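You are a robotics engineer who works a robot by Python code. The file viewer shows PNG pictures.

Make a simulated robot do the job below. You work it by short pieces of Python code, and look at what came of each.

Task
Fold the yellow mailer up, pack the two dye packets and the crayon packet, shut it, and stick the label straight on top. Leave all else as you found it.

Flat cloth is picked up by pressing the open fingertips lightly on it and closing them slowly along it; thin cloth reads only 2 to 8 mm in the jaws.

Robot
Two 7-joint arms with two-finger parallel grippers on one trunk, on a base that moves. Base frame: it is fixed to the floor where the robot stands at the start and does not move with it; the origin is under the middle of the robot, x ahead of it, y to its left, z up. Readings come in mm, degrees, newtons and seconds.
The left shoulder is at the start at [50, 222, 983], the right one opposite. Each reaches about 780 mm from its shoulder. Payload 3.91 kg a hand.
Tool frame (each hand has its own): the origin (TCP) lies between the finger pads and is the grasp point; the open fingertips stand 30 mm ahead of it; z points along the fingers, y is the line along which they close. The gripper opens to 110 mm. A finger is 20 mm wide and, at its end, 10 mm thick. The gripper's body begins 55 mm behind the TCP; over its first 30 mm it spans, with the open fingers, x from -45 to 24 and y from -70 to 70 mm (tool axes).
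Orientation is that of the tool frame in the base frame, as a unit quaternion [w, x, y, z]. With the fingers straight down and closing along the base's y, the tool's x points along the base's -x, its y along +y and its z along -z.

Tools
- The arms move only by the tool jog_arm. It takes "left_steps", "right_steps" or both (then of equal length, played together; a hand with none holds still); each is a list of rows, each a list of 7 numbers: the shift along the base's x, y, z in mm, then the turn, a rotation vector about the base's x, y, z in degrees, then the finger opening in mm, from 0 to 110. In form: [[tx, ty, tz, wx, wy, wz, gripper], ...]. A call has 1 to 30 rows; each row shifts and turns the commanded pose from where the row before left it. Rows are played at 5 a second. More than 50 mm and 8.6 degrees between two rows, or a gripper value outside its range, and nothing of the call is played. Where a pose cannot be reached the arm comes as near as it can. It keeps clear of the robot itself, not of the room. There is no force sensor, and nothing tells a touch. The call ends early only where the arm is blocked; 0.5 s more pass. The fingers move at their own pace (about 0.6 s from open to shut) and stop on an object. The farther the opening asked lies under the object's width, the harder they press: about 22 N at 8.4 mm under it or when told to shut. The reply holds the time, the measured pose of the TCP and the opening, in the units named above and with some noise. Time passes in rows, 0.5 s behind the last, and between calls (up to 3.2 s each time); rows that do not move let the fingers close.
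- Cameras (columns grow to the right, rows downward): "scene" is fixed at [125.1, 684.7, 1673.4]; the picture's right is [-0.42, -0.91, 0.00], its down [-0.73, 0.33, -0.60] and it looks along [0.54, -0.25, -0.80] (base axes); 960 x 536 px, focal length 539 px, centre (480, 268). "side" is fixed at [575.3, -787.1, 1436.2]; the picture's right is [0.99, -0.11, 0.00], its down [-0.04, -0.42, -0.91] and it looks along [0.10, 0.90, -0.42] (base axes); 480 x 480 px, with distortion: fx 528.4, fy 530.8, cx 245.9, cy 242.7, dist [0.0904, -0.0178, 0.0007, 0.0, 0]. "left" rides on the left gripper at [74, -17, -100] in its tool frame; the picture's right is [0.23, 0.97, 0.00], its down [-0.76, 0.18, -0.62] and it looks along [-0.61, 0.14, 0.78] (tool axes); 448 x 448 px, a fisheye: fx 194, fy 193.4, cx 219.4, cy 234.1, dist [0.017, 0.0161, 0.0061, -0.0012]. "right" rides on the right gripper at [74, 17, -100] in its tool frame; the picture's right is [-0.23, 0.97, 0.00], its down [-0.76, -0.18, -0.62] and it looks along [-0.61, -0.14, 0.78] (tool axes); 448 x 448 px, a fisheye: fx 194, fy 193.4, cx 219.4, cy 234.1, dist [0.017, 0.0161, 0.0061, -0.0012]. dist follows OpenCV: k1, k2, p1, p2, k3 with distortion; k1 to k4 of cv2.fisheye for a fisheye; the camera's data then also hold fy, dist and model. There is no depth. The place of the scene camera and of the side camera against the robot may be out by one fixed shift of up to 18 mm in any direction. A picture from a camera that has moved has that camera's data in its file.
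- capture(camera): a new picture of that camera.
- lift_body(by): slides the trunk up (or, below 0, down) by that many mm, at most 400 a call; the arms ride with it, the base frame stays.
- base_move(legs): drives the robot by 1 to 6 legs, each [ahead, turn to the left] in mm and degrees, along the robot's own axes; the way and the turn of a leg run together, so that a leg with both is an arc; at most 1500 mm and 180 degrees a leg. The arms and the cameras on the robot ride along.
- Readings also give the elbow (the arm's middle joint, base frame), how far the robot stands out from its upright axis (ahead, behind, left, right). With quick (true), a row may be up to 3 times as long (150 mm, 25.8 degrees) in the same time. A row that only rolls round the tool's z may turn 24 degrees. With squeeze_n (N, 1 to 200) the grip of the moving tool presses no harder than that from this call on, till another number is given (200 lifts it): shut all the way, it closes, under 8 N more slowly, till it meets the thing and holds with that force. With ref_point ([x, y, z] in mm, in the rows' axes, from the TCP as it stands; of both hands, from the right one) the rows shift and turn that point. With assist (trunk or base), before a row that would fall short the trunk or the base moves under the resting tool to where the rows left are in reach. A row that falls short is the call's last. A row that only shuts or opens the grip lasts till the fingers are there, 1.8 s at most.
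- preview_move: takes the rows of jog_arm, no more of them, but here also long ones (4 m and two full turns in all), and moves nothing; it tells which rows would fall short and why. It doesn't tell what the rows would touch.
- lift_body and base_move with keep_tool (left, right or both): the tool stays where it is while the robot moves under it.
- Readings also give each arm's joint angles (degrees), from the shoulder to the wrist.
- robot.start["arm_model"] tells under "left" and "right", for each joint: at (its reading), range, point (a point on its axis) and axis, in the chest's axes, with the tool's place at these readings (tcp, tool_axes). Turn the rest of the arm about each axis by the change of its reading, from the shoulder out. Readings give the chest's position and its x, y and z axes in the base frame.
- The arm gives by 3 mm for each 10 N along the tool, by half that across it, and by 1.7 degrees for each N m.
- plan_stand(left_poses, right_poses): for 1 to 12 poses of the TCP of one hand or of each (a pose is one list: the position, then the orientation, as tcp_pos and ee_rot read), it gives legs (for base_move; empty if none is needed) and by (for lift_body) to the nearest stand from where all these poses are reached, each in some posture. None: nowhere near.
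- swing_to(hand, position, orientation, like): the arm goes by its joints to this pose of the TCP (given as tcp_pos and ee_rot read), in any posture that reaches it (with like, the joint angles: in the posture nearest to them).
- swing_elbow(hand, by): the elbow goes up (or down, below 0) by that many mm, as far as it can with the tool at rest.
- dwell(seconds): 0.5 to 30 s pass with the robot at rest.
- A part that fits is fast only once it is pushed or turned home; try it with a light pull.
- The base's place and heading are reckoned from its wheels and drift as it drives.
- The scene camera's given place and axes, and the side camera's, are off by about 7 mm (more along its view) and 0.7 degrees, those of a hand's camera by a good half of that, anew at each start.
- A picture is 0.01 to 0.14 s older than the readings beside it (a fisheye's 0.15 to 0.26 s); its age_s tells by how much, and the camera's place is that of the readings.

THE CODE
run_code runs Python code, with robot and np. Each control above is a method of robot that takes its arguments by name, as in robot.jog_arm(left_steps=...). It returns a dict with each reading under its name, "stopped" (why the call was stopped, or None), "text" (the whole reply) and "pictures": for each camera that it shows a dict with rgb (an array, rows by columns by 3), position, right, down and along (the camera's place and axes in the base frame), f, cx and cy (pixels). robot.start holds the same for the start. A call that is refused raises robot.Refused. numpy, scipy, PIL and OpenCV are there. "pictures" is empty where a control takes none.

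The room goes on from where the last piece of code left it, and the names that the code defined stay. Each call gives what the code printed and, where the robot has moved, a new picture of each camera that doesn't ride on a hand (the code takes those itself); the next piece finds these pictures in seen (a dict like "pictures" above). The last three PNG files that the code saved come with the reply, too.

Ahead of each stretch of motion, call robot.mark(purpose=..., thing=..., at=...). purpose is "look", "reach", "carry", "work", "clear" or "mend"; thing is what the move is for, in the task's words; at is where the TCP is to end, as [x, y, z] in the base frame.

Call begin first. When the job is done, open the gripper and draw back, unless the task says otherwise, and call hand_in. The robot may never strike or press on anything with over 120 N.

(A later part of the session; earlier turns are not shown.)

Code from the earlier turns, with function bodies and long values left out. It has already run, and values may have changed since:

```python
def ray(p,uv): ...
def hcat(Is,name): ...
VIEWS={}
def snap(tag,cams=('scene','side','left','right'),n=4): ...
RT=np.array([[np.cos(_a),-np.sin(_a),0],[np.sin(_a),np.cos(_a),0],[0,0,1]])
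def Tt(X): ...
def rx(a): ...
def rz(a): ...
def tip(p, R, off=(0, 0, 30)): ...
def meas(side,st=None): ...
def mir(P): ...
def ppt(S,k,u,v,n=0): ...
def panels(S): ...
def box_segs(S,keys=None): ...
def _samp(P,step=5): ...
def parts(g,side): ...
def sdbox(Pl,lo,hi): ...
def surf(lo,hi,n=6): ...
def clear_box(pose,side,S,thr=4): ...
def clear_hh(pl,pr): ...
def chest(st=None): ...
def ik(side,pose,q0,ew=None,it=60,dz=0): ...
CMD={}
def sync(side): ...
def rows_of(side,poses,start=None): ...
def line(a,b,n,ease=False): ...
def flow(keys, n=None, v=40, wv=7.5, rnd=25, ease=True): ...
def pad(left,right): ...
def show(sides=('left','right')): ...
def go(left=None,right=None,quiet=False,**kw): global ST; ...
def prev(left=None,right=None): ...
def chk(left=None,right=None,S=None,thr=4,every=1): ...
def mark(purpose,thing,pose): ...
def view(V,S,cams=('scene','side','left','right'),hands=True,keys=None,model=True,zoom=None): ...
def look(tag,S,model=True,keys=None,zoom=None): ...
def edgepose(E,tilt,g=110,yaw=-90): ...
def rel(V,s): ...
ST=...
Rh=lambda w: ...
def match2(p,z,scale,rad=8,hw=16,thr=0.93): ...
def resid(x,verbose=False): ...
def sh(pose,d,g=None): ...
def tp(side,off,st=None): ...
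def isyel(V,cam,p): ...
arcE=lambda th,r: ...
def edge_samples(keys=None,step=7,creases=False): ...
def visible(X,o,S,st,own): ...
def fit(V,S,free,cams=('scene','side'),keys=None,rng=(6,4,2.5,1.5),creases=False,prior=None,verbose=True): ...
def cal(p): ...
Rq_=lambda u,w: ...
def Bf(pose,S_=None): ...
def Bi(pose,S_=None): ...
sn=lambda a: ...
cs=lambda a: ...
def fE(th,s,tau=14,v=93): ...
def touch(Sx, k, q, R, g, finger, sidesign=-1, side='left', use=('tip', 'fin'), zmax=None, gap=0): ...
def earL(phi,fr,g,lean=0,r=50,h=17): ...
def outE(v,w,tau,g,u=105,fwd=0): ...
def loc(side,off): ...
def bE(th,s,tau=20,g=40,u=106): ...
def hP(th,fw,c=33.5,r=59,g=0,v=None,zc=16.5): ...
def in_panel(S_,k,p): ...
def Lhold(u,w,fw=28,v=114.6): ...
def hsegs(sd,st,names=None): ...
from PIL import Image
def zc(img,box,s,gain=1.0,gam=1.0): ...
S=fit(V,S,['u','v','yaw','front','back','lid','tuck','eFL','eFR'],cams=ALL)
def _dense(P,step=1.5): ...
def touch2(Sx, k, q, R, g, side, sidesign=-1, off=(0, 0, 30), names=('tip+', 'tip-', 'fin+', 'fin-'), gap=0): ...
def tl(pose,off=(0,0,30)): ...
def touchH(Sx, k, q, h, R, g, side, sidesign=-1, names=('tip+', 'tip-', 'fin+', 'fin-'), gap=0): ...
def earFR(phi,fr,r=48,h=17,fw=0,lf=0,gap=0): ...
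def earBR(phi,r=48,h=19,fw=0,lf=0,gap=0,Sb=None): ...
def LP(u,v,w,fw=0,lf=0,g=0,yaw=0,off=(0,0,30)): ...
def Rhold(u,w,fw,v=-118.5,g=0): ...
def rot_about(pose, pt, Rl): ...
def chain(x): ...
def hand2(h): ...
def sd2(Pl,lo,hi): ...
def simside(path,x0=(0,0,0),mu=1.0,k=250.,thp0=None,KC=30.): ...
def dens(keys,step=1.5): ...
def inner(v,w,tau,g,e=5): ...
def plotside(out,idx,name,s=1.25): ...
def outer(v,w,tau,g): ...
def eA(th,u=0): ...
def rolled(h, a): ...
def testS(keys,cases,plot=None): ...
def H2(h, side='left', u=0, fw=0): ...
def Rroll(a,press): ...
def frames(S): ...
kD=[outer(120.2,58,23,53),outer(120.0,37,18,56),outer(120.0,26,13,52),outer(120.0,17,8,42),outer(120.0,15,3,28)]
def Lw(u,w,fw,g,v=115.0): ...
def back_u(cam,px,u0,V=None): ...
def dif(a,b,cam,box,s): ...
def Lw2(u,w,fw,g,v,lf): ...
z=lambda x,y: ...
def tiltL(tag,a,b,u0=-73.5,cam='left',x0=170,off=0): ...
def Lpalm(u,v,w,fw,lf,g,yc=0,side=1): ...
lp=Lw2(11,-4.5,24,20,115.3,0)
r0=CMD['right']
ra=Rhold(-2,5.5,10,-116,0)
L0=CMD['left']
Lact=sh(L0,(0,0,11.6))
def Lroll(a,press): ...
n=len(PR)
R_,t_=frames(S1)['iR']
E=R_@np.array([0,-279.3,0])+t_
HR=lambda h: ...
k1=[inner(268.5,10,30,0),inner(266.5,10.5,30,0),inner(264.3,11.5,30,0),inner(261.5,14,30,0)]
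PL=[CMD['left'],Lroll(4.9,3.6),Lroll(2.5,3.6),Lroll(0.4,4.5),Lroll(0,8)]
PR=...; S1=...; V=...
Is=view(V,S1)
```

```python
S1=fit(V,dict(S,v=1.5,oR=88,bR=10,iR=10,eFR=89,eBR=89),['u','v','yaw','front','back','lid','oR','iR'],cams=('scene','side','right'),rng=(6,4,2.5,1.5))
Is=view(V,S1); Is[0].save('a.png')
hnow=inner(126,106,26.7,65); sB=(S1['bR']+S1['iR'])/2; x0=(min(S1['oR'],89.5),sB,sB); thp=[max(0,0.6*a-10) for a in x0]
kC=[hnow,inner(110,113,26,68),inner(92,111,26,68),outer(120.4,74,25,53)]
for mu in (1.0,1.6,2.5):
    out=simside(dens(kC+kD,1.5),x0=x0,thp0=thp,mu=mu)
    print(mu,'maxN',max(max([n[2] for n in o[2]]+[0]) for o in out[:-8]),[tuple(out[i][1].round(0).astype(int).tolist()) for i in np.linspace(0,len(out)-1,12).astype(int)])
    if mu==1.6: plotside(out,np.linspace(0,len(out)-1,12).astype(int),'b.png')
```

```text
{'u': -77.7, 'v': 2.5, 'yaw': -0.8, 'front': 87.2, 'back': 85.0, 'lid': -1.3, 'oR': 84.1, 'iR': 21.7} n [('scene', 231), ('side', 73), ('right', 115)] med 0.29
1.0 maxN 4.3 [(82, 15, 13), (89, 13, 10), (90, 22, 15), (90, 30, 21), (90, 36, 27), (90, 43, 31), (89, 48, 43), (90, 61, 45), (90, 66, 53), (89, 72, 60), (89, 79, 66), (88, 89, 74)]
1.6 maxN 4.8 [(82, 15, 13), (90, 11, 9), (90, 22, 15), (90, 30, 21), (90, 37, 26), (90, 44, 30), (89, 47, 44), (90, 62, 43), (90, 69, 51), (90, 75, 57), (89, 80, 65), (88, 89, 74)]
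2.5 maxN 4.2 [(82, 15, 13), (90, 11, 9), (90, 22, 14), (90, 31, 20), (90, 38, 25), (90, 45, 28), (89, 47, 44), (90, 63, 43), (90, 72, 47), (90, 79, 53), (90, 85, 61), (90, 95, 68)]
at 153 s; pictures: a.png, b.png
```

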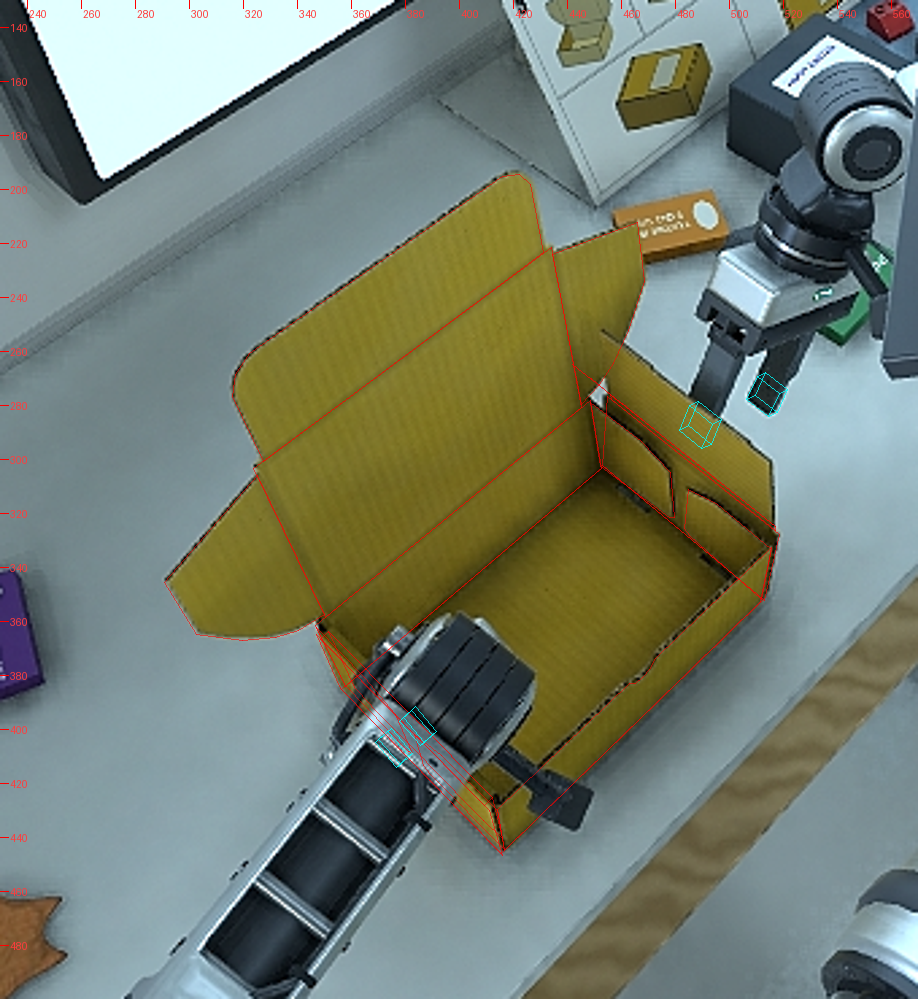

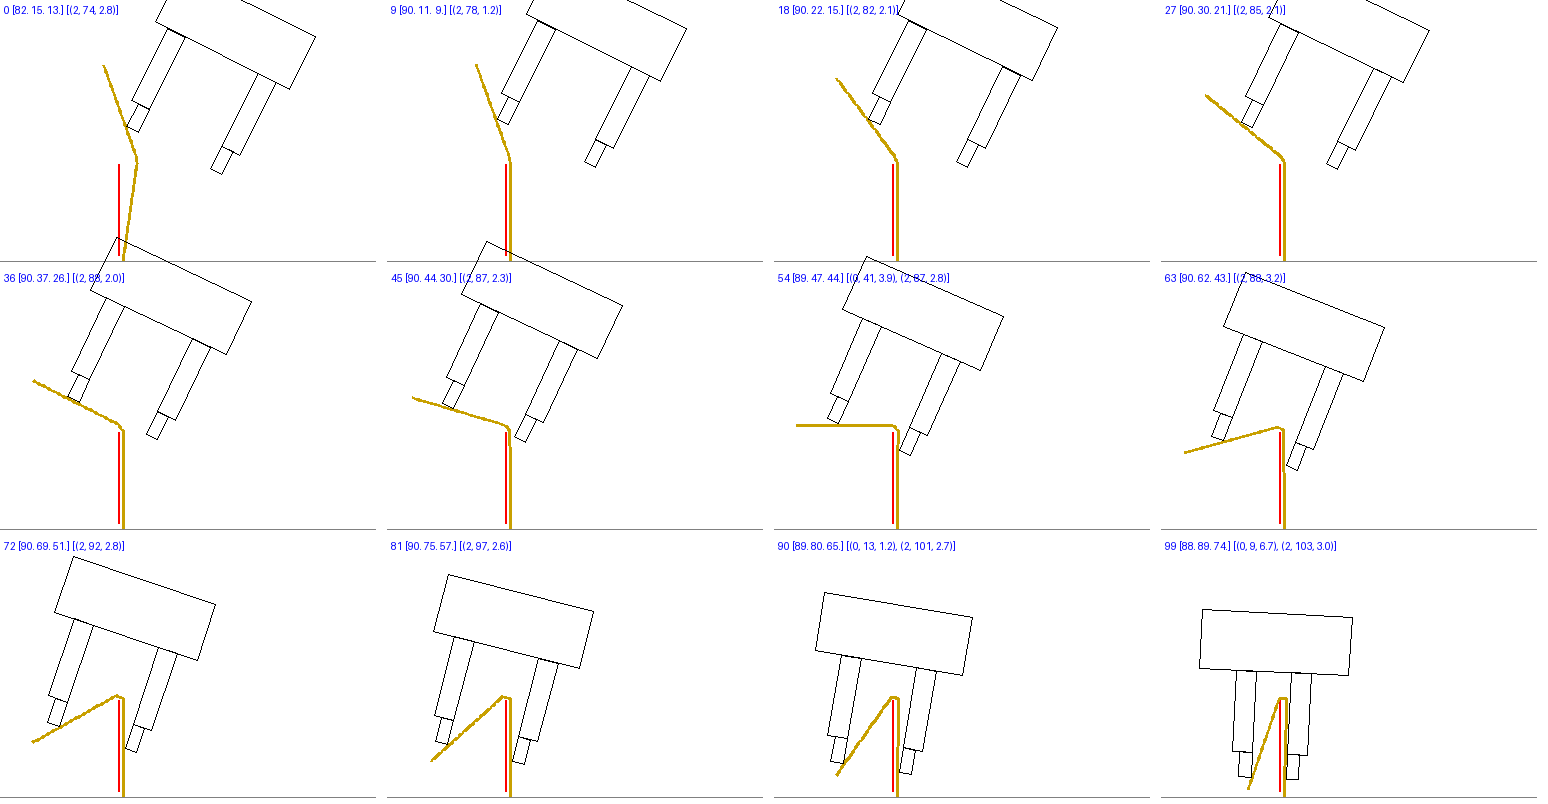

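```python
S.update(u=-77.8,v=2.3,yaw=-0.9,front=87.2,back=85,lid=-1.2,oR=89,eFR=89,eBR=89)
kk=[(inner(110,113,26,68),0,0),(inner(92,111,26,68),0,2),(outer(120.4,74,25,53),0,5),(outer(120.2,58,23,53),1,9),(outer(120.1,39,18,56),3,14),(outer(120.1,29,13,52),6,19),(outer(120.1,21,8,42),9,22),(outer(120.1,19,3,29),11,24)]
PR=flow([CMD['right']]+[H2(h,'right',u,fw) for h,u,fw in kk],n=14,rnd=4,wv=5)
Sx=dict(S,bR=70,iR=90)
for p in PR: print(tl(p,(10,-p[2]/2,30)),tl(p,(10,p[2]/2,30)),round(p[2],1),{k:v for k,v in clear_box(p,'right',Sx,6).items() if k[:3] not in('tip','fin')},clear_hh(CMD['left'],p)[0])
prev(right=PR)
mark('work','fold the right inner wall down over the ears',PR[-1])
go(right=PR)
V=snap('c3h',n=4)
hcat([zc(V['right']['rgb'],(60,70,320,310),4,1.4,0.8),zc(V['left']['rgb'],(0,120,70,300),5,1.6,0.7)],'b.png')
```

```text
[ -10.3 -178.6   79.7] [ -10.2 -118.1  109.4] 67.4 {} 164.2
[ -10.  -154.7   78.3] [-10.  -94.7 107.5] 66.8 {} 140.7
[ -10.  -126.8   74.2] [-10.  -76.4  97.9] 55.7 {} 122.3
[  -9.4 -119.8   64.5] [ -9.4 -71.4  86.1] 53.0 {} 117.4
[  -8.6 -119.6   54. ] [ -8.6 -70.2  74.3] 53.4 {} 116.1
[  -7.6 -119.4   45.5] [ -7.7 -68.2  64.4] 54.7 {} 114.8
[  -6.7 -119.4   37.2] [ -6.7 -66.3  54.5] 55.9 {} 112.1
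[  -5.3 -119.4   32.2] [ -5.4 -67.1  47.2] 54.4 {} 112.5
[  -4.  -119.4   27.6] [ -4.  -68.2  40.2] 52.7 {} 110.9
[  -2.4 -119.5   23.1] [ -2.4 -71.6  32.8] 48.8 {} 108.7
[  -0.8 -119.6   18.7] [ -0.8 -76.5  25.3] 43.6 {} 107.2
[   0.6 -119.7   16.5] [  0.5 -83.   20.4] 37.0 {} 106.5
[   1.5 -119.8   15.5] [  1.4 -88.4  17.6] 31.5 {} 106.4
[   1.9 -119.9   14.9] [  1.9 -90.9  16.5] 29.0 {'body/bR': 5.1, 'body/iR': 5.1} 106.3
every row is in reach
["right joints allow a turn about the tool's z of: [140.0, -300.0]"]
t 156.0 chest [-484.  -16.  333.]
left tcp [-69.6 116.4  37.7] err [-0.8  1.3  7.1] rot err [0.  1.  0.3] g 9.4 q [63, 46, -85, 123, 44, -83, 80] elb [-220.  395.  231.]
right tcp [ -82.9 -106.5   48.5] err [-2.2 -1.8  1.4] rot err [-0.4  0.1 -0.2] g 30.1 q [77, 32, -99, 120, 48, -79, 92] elb [-195. -396.  269.]
at 156 s; pictures: scene, side, b.png
```

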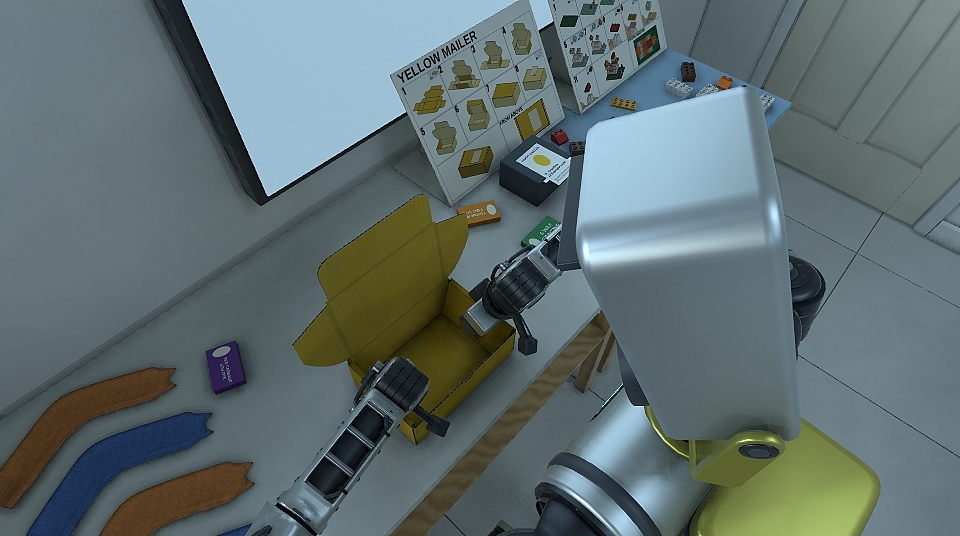

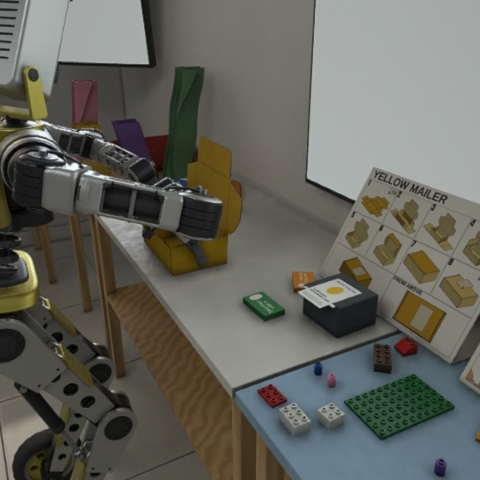

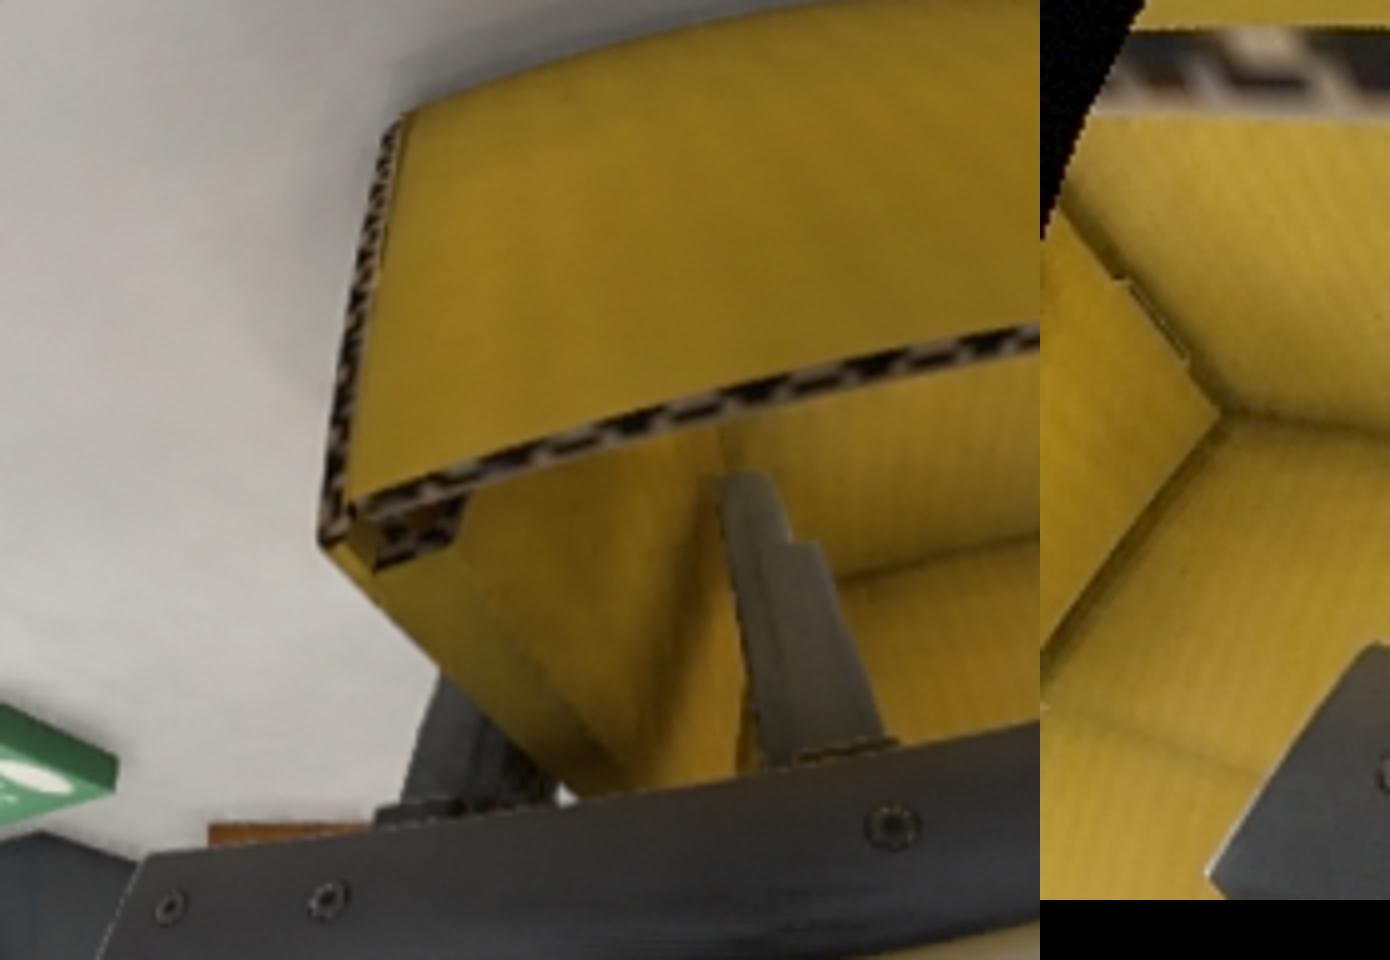

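```python
a=Lpalm(-46,111.6,86,24,6,0,0,side=-1)
P=line(CMD['right'],(a[0],a[1],17),3)+[a]
mark('work','press the right inner wall out and its top down',a)
go(right=P,squeeze_n=200); print(loc('right',(24,0,-55)),loc('right',(10,ST['right_gripper_width']/2,30)))
V=snap('c3i',n=4)
b=Lpalm(-46,111.6,66,24,6,0,0,side=-1)
go(right=line(a,b,4),squeeze_n=9); print(loc('right',(24,0,-55)),loc('right',(10,ST['right_gripper_width']/2,30)))
V=snap('c3j',n=5)
hcat([zc(VIEWS[k]['right']['rgb'],(100,130,290,300),5,1.6,0.7) for k in ('c3i','c3j')],'b.png')
hcat([zc(VIEWS[k]['left']['rgb'],(0,150,53,240),9,1.8,0.7) for k in ('c3h','c3i','c3j')],'a.png')
```

```text
["right joints allow a turn about the tool's z of: [150.0, -290.0]"]
t 157.6 chest [-484.  -17.  333.]
left tcp [-69.5 116.1  37.7] err [-0.7  0.9  7.1] rot err [0.  1.  0.2] g 9.4 q [63, 46, -85, 122, 44, -83, 80] elb [-220.  395.  231.]
right tcp [ -83.  -114.5   49.5] err [-1.7 -1.   3.8] rot err [ 1.8 -0.2  0.3] g 11.8 q [78, 30, -100, 118, 49, -85, 91] elb [-186. -383.  272.]
[ -47.8 -114.1   89.8] [  -0.2 -113.2   17.7]
["right joints allow a turn about the tool's z of: [150.0, -290.0]"]
t 158.9 chest [-485.  -17.  330.]
left tcp [-69.5 116.1  37.7] err [-0.7  0.9  7.1] rot err [0.  1.  0.2] g 9.4 q [63, 46, -85, 122, 44, -83, 80] elb [-214.  395.  232.]
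right tcp [ -81.3 -115.7   37.3] err [ 0.1 -2.2 11.6] rot err [1.3 0.3 0.4] g 14.0 q [78, 29, -102, 117, 48, -84, 91] elb [-185. -381.  272.]
[ -45.7 -115.1   77.9] [   1.3 -113.7    5.3]
at 159 s; pictures: scene, side, b.png, a.png
```

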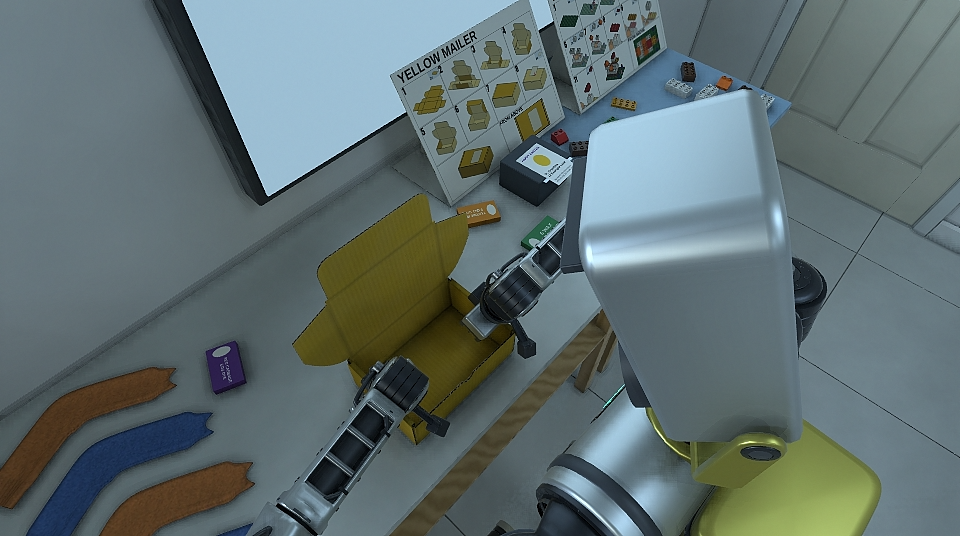

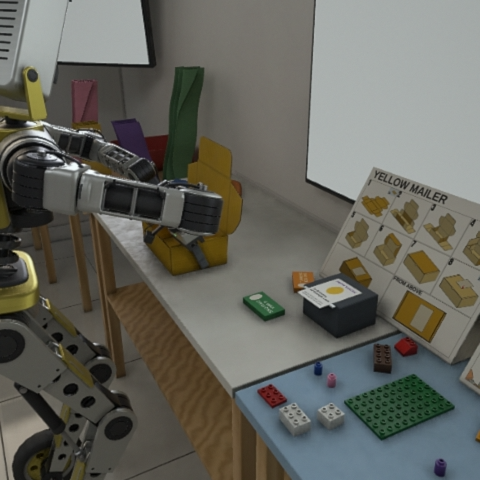

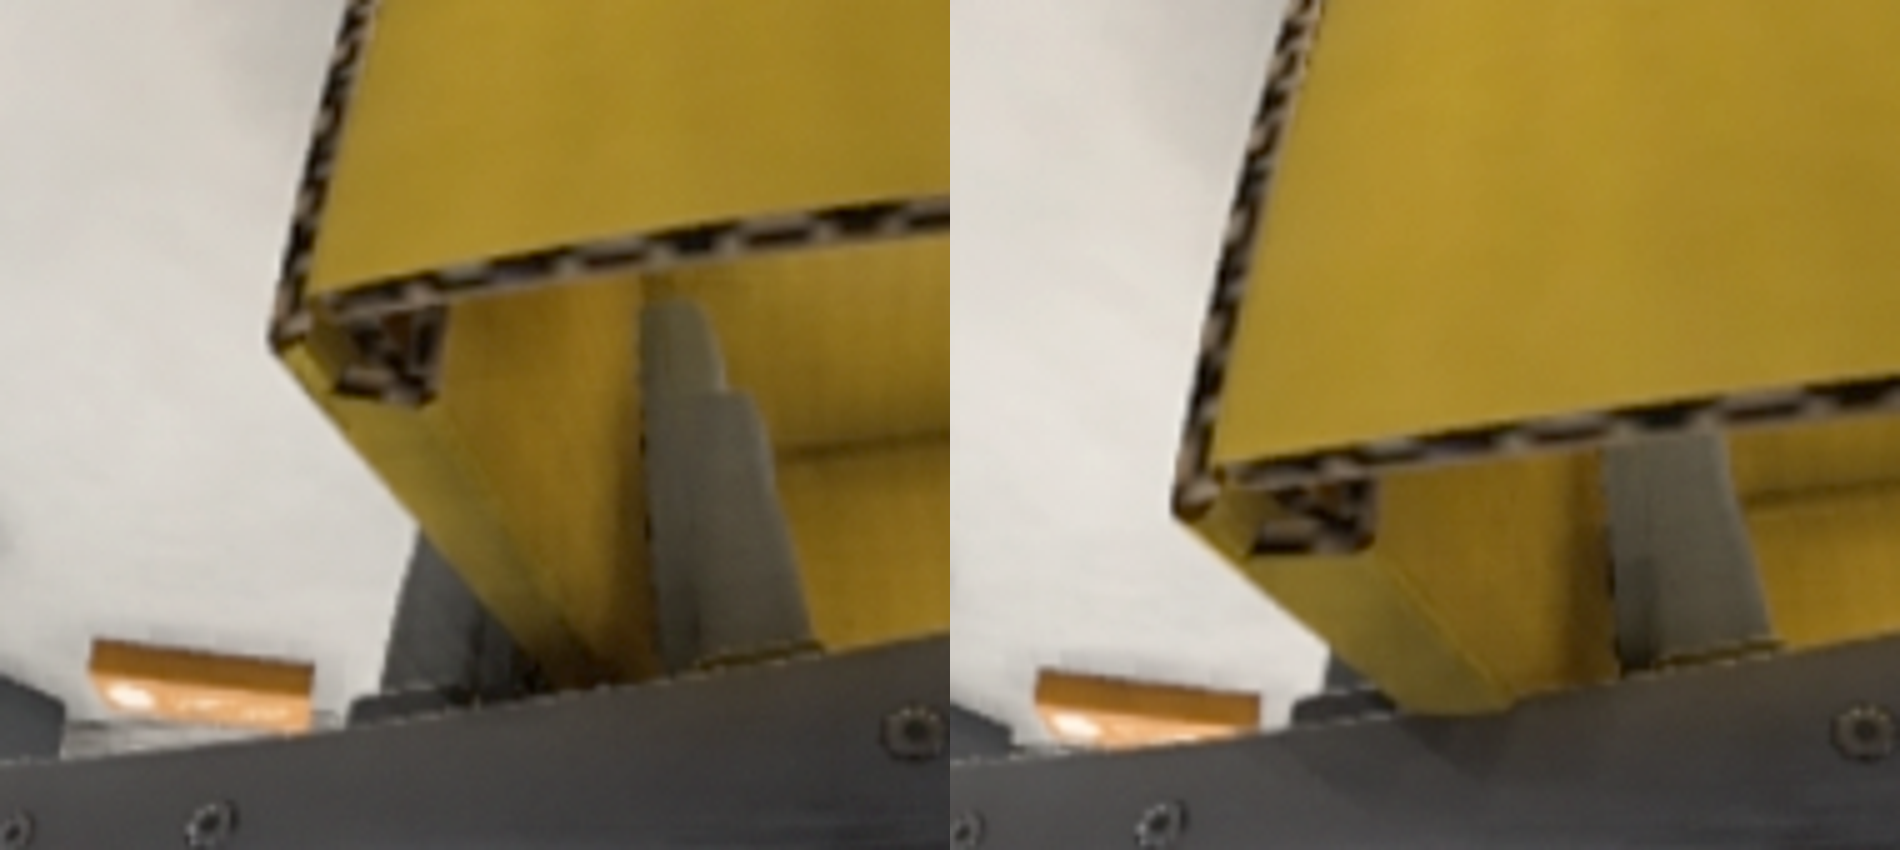

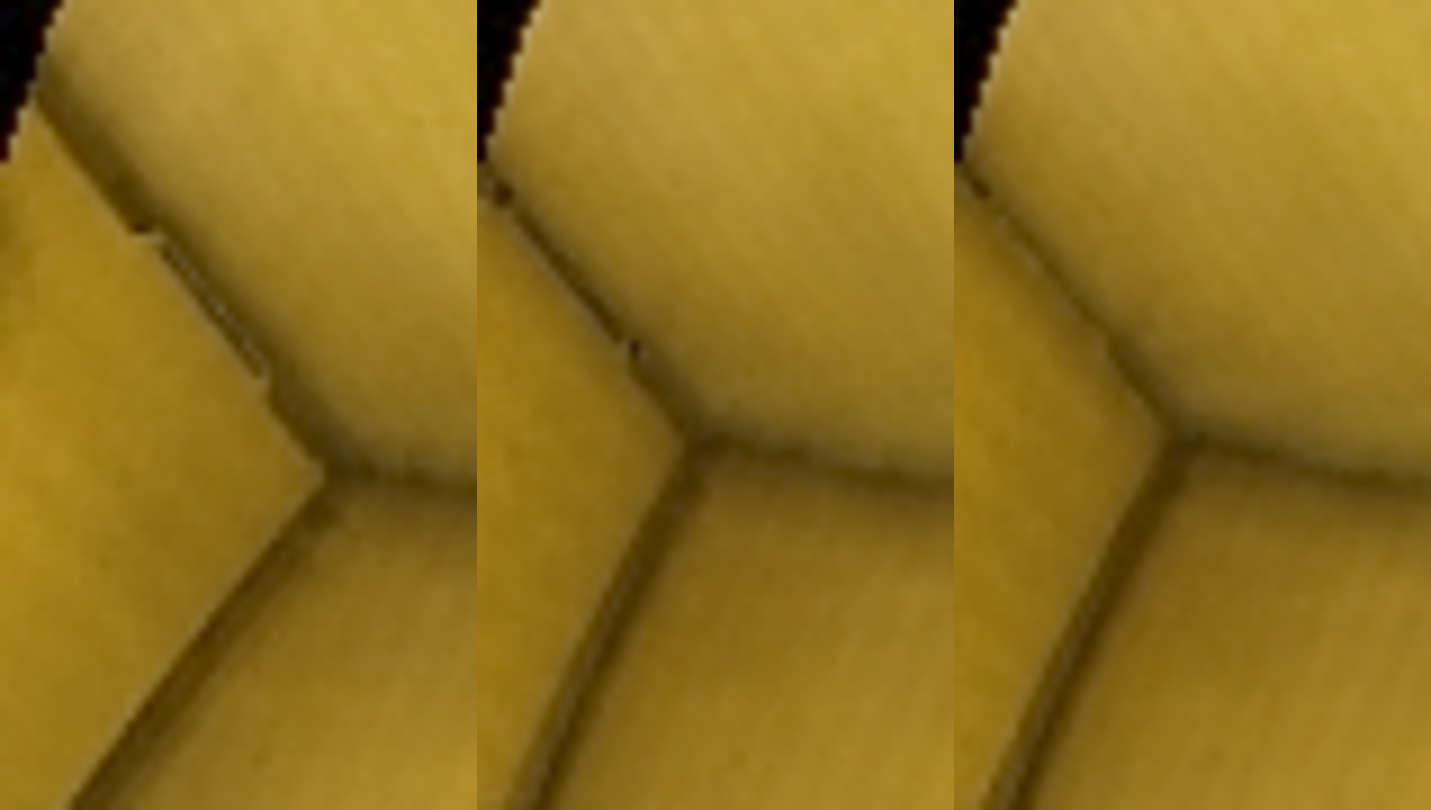

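```python
def tiltR(tag,a,b,off=0,u0=-73.5):
    p=cal(VIEWS[tag]['right']); o=Bi((Tt(p['position']),np.eye(3),0))[0]; X=[]
    for q in (a,b):
        d=rz(S['yaw']).T@RT.T@ray(p,(100+(q[0]-off)/5,130+q[1]/5))[1]; X.append(o+d*(u0-o[0])/d[0])
    d=X[0]-X[1]; return X[0].round(1),X[1].round(1),round(float(np.degrees(np.arctan2(d[2],abs(d[1])))),1)
print(tiltR('c3i',(420,407),(332,393)),tiltR('c3j',(1352,552),(1247,556),950))
b=Lpalm(-46,113,64.5,24,6,24,0,side=-1)
go(right=[b,b],squeeze_n=200,quiet=True); print(loc('right',(24,0,-55)))
V=snap('c3k',n=4)
c=Lpalm(-46,114.5,86,24,3,26,0,side=-1)
mark('work','check that the right side wall holds',c)
go(right=line(b,c,3))
V=snap('c3l',n=5)
hcat([zc(VIEWS[k]['right']['rgb'],(100,130,290,300),5,1.6,0.7) for k in ('c3k','c3l')],'b.png')
hcat([zc(VIEWS[k]['left']['rgb'],(0,150,53,240),9,1.8,0.7) for k in ('c3i','c3j','c3k','c3l')],'a.png')
```

```text
(array([ -73.5, -112.4,   84.6]), array([ -73.5, -117.5,   82.9]), 19.0) (array([ -73.5, -112.6,   83.1]), array([ -73.5, -117.9,   82.7]), 3.7)
[ -46.  -113.1   78. ]
["right joints allow a turn about the tool's z of: [150.0, -290.0]"]
t 161.2 chest [-483.  -17.  331.]
left tcp [-69.5 116.1  37.7] err [-0.7  0.9  7.1] rot err [0.  1.  0.2] g 9.4 q [63, 46, -85, 123, 44, -83, 80] elb [-216.  396.  233.]
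right tcp [ -83.  -115.3   44.2] err [-1.7 -1.  -1.4] rot err [ 0.1 -0.1 -0. ] g 26.3 q [78, 31, -101, 119, 48, -84, 92] elb [-189. -386.  271.]
at 161 s; pictures: scene, side, b.png, a.png
```

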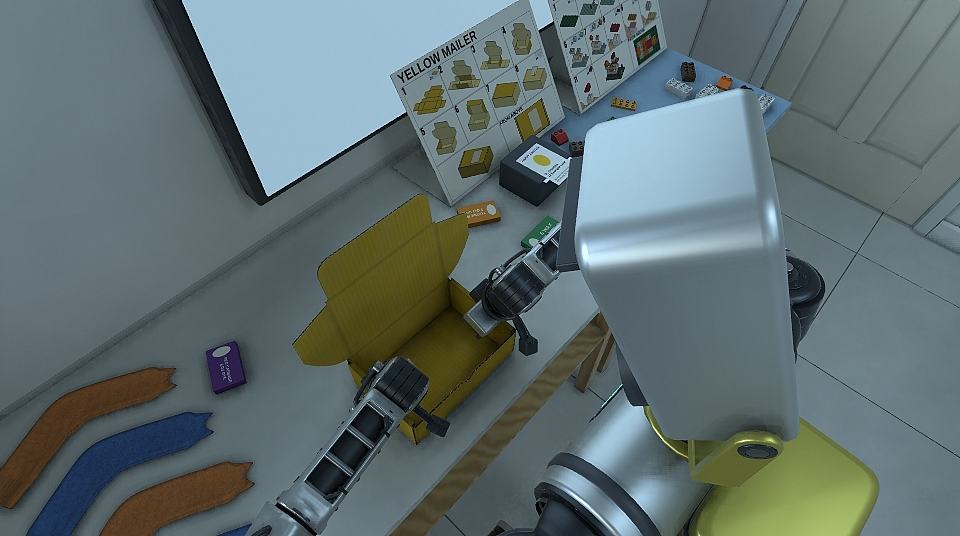

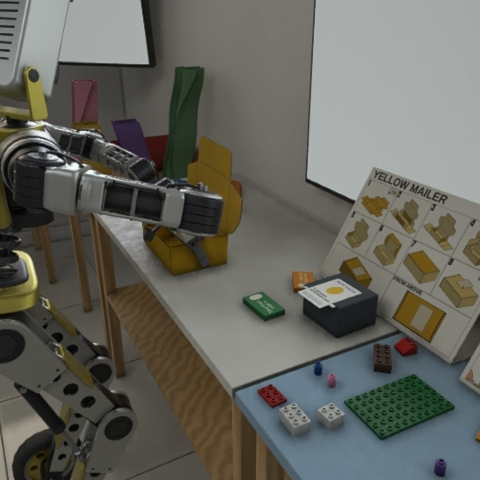

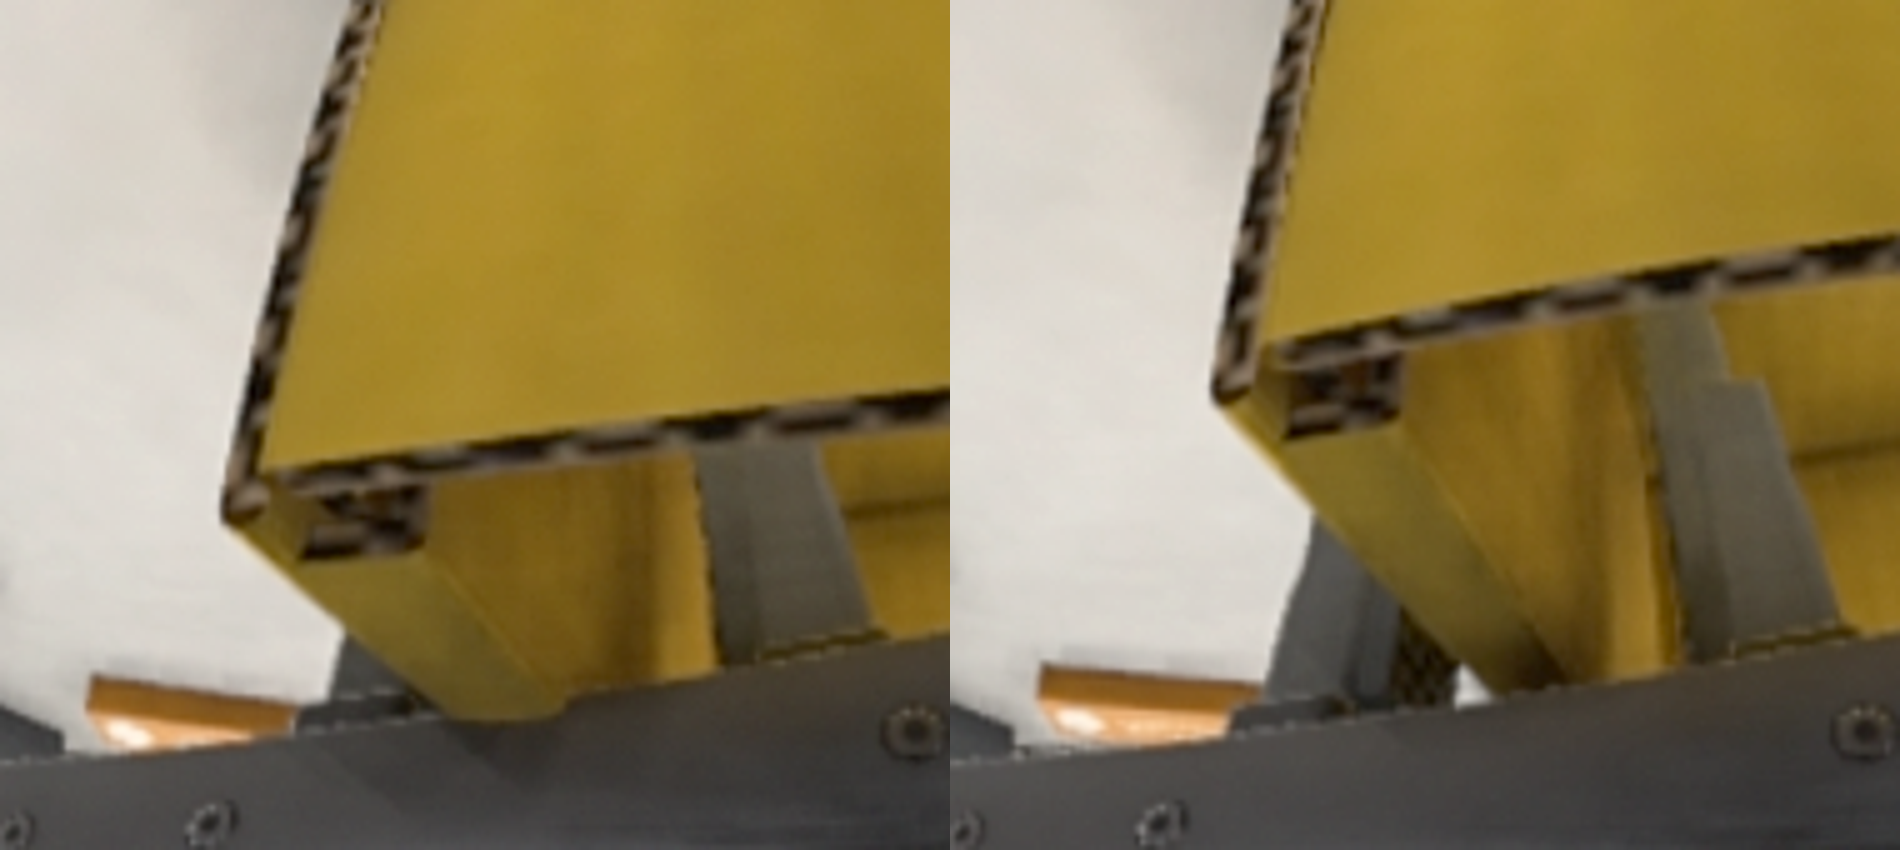

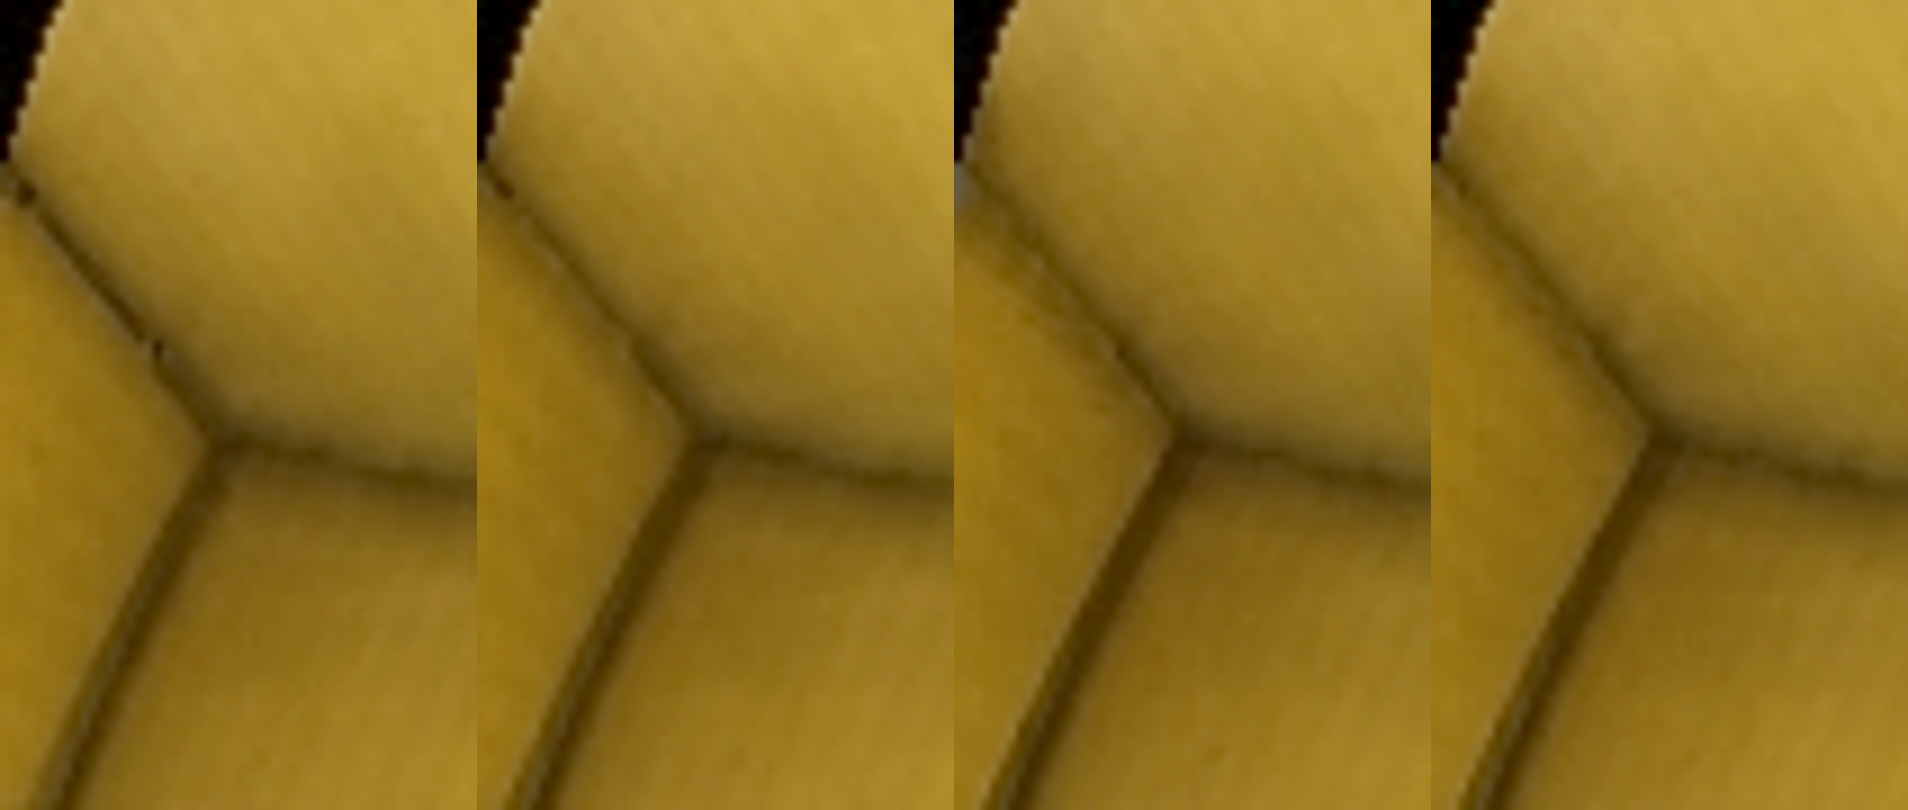

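```python
import inspect
S.update(oR=89.5,bR=87,iR=93)
V=snap('c2_0',n=6)
Image.fromarray(V['scene']['rgb']).resize((1920,1072),Image.BICUBIC).save('a.png')
Image.fromarray(V['side']['rgb']).resize((1200,1200),Image.BICUBIC).save('b.png')
hcat([zc(V['left']['rgb'],(0,0,448,448),2,1.3),zc(V['right']['rgb'],(0,0,448,448),2,1.3)],'c.png')
print({k:v for k,v in ST.items() if k!='pictures' and k!='text'})
```

```text
{'stopped': None, 't': 161.2, 'left_tcp_pos': [492.3, 676.5, 837.7], 'left_ee_rot': [0.196, -0.186, 0.962, 0.038], 'left_gripper_width': 9.4, 'left_joint angles': [62.9, 46.1, -85.1, 122.7, 43.7, -83.3, 79.9], 'left_elbow': [249.5, 878.4, 1032.6], 'right_tcp_pos': [569.1, 457.8, 844.2], 'right_ee_rot': [0.21, -0.19, 0.959, 0.015], 'right_gripper_width': 26.3, 'right_joint angles': [78.1, 30.6, -100.7, 118.6, 48.5, -83.5, 91.5], 'right_elbow': [575.9, 167.3, 1070.7], "right joints allow a turn about the tool's z of": [150.0, -290.0], 'trunk travel left (down, up)': [-375.0, 108.0], 'robot x, y, heading': [162.0, 396.7, 20.1], 'stands out': [428.0, 293.0, 483.0, 418.0], 'chest position': [162.4, 394.6, 1131.0], 'chest axes': [[0.9385, 0.3454, 0.0011], [-0.3454, 0.9385, 0.0002], [-0.001, -0.0006, 1.0]]}
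at 161 s; pictures: a.png, b.png, c.png
```

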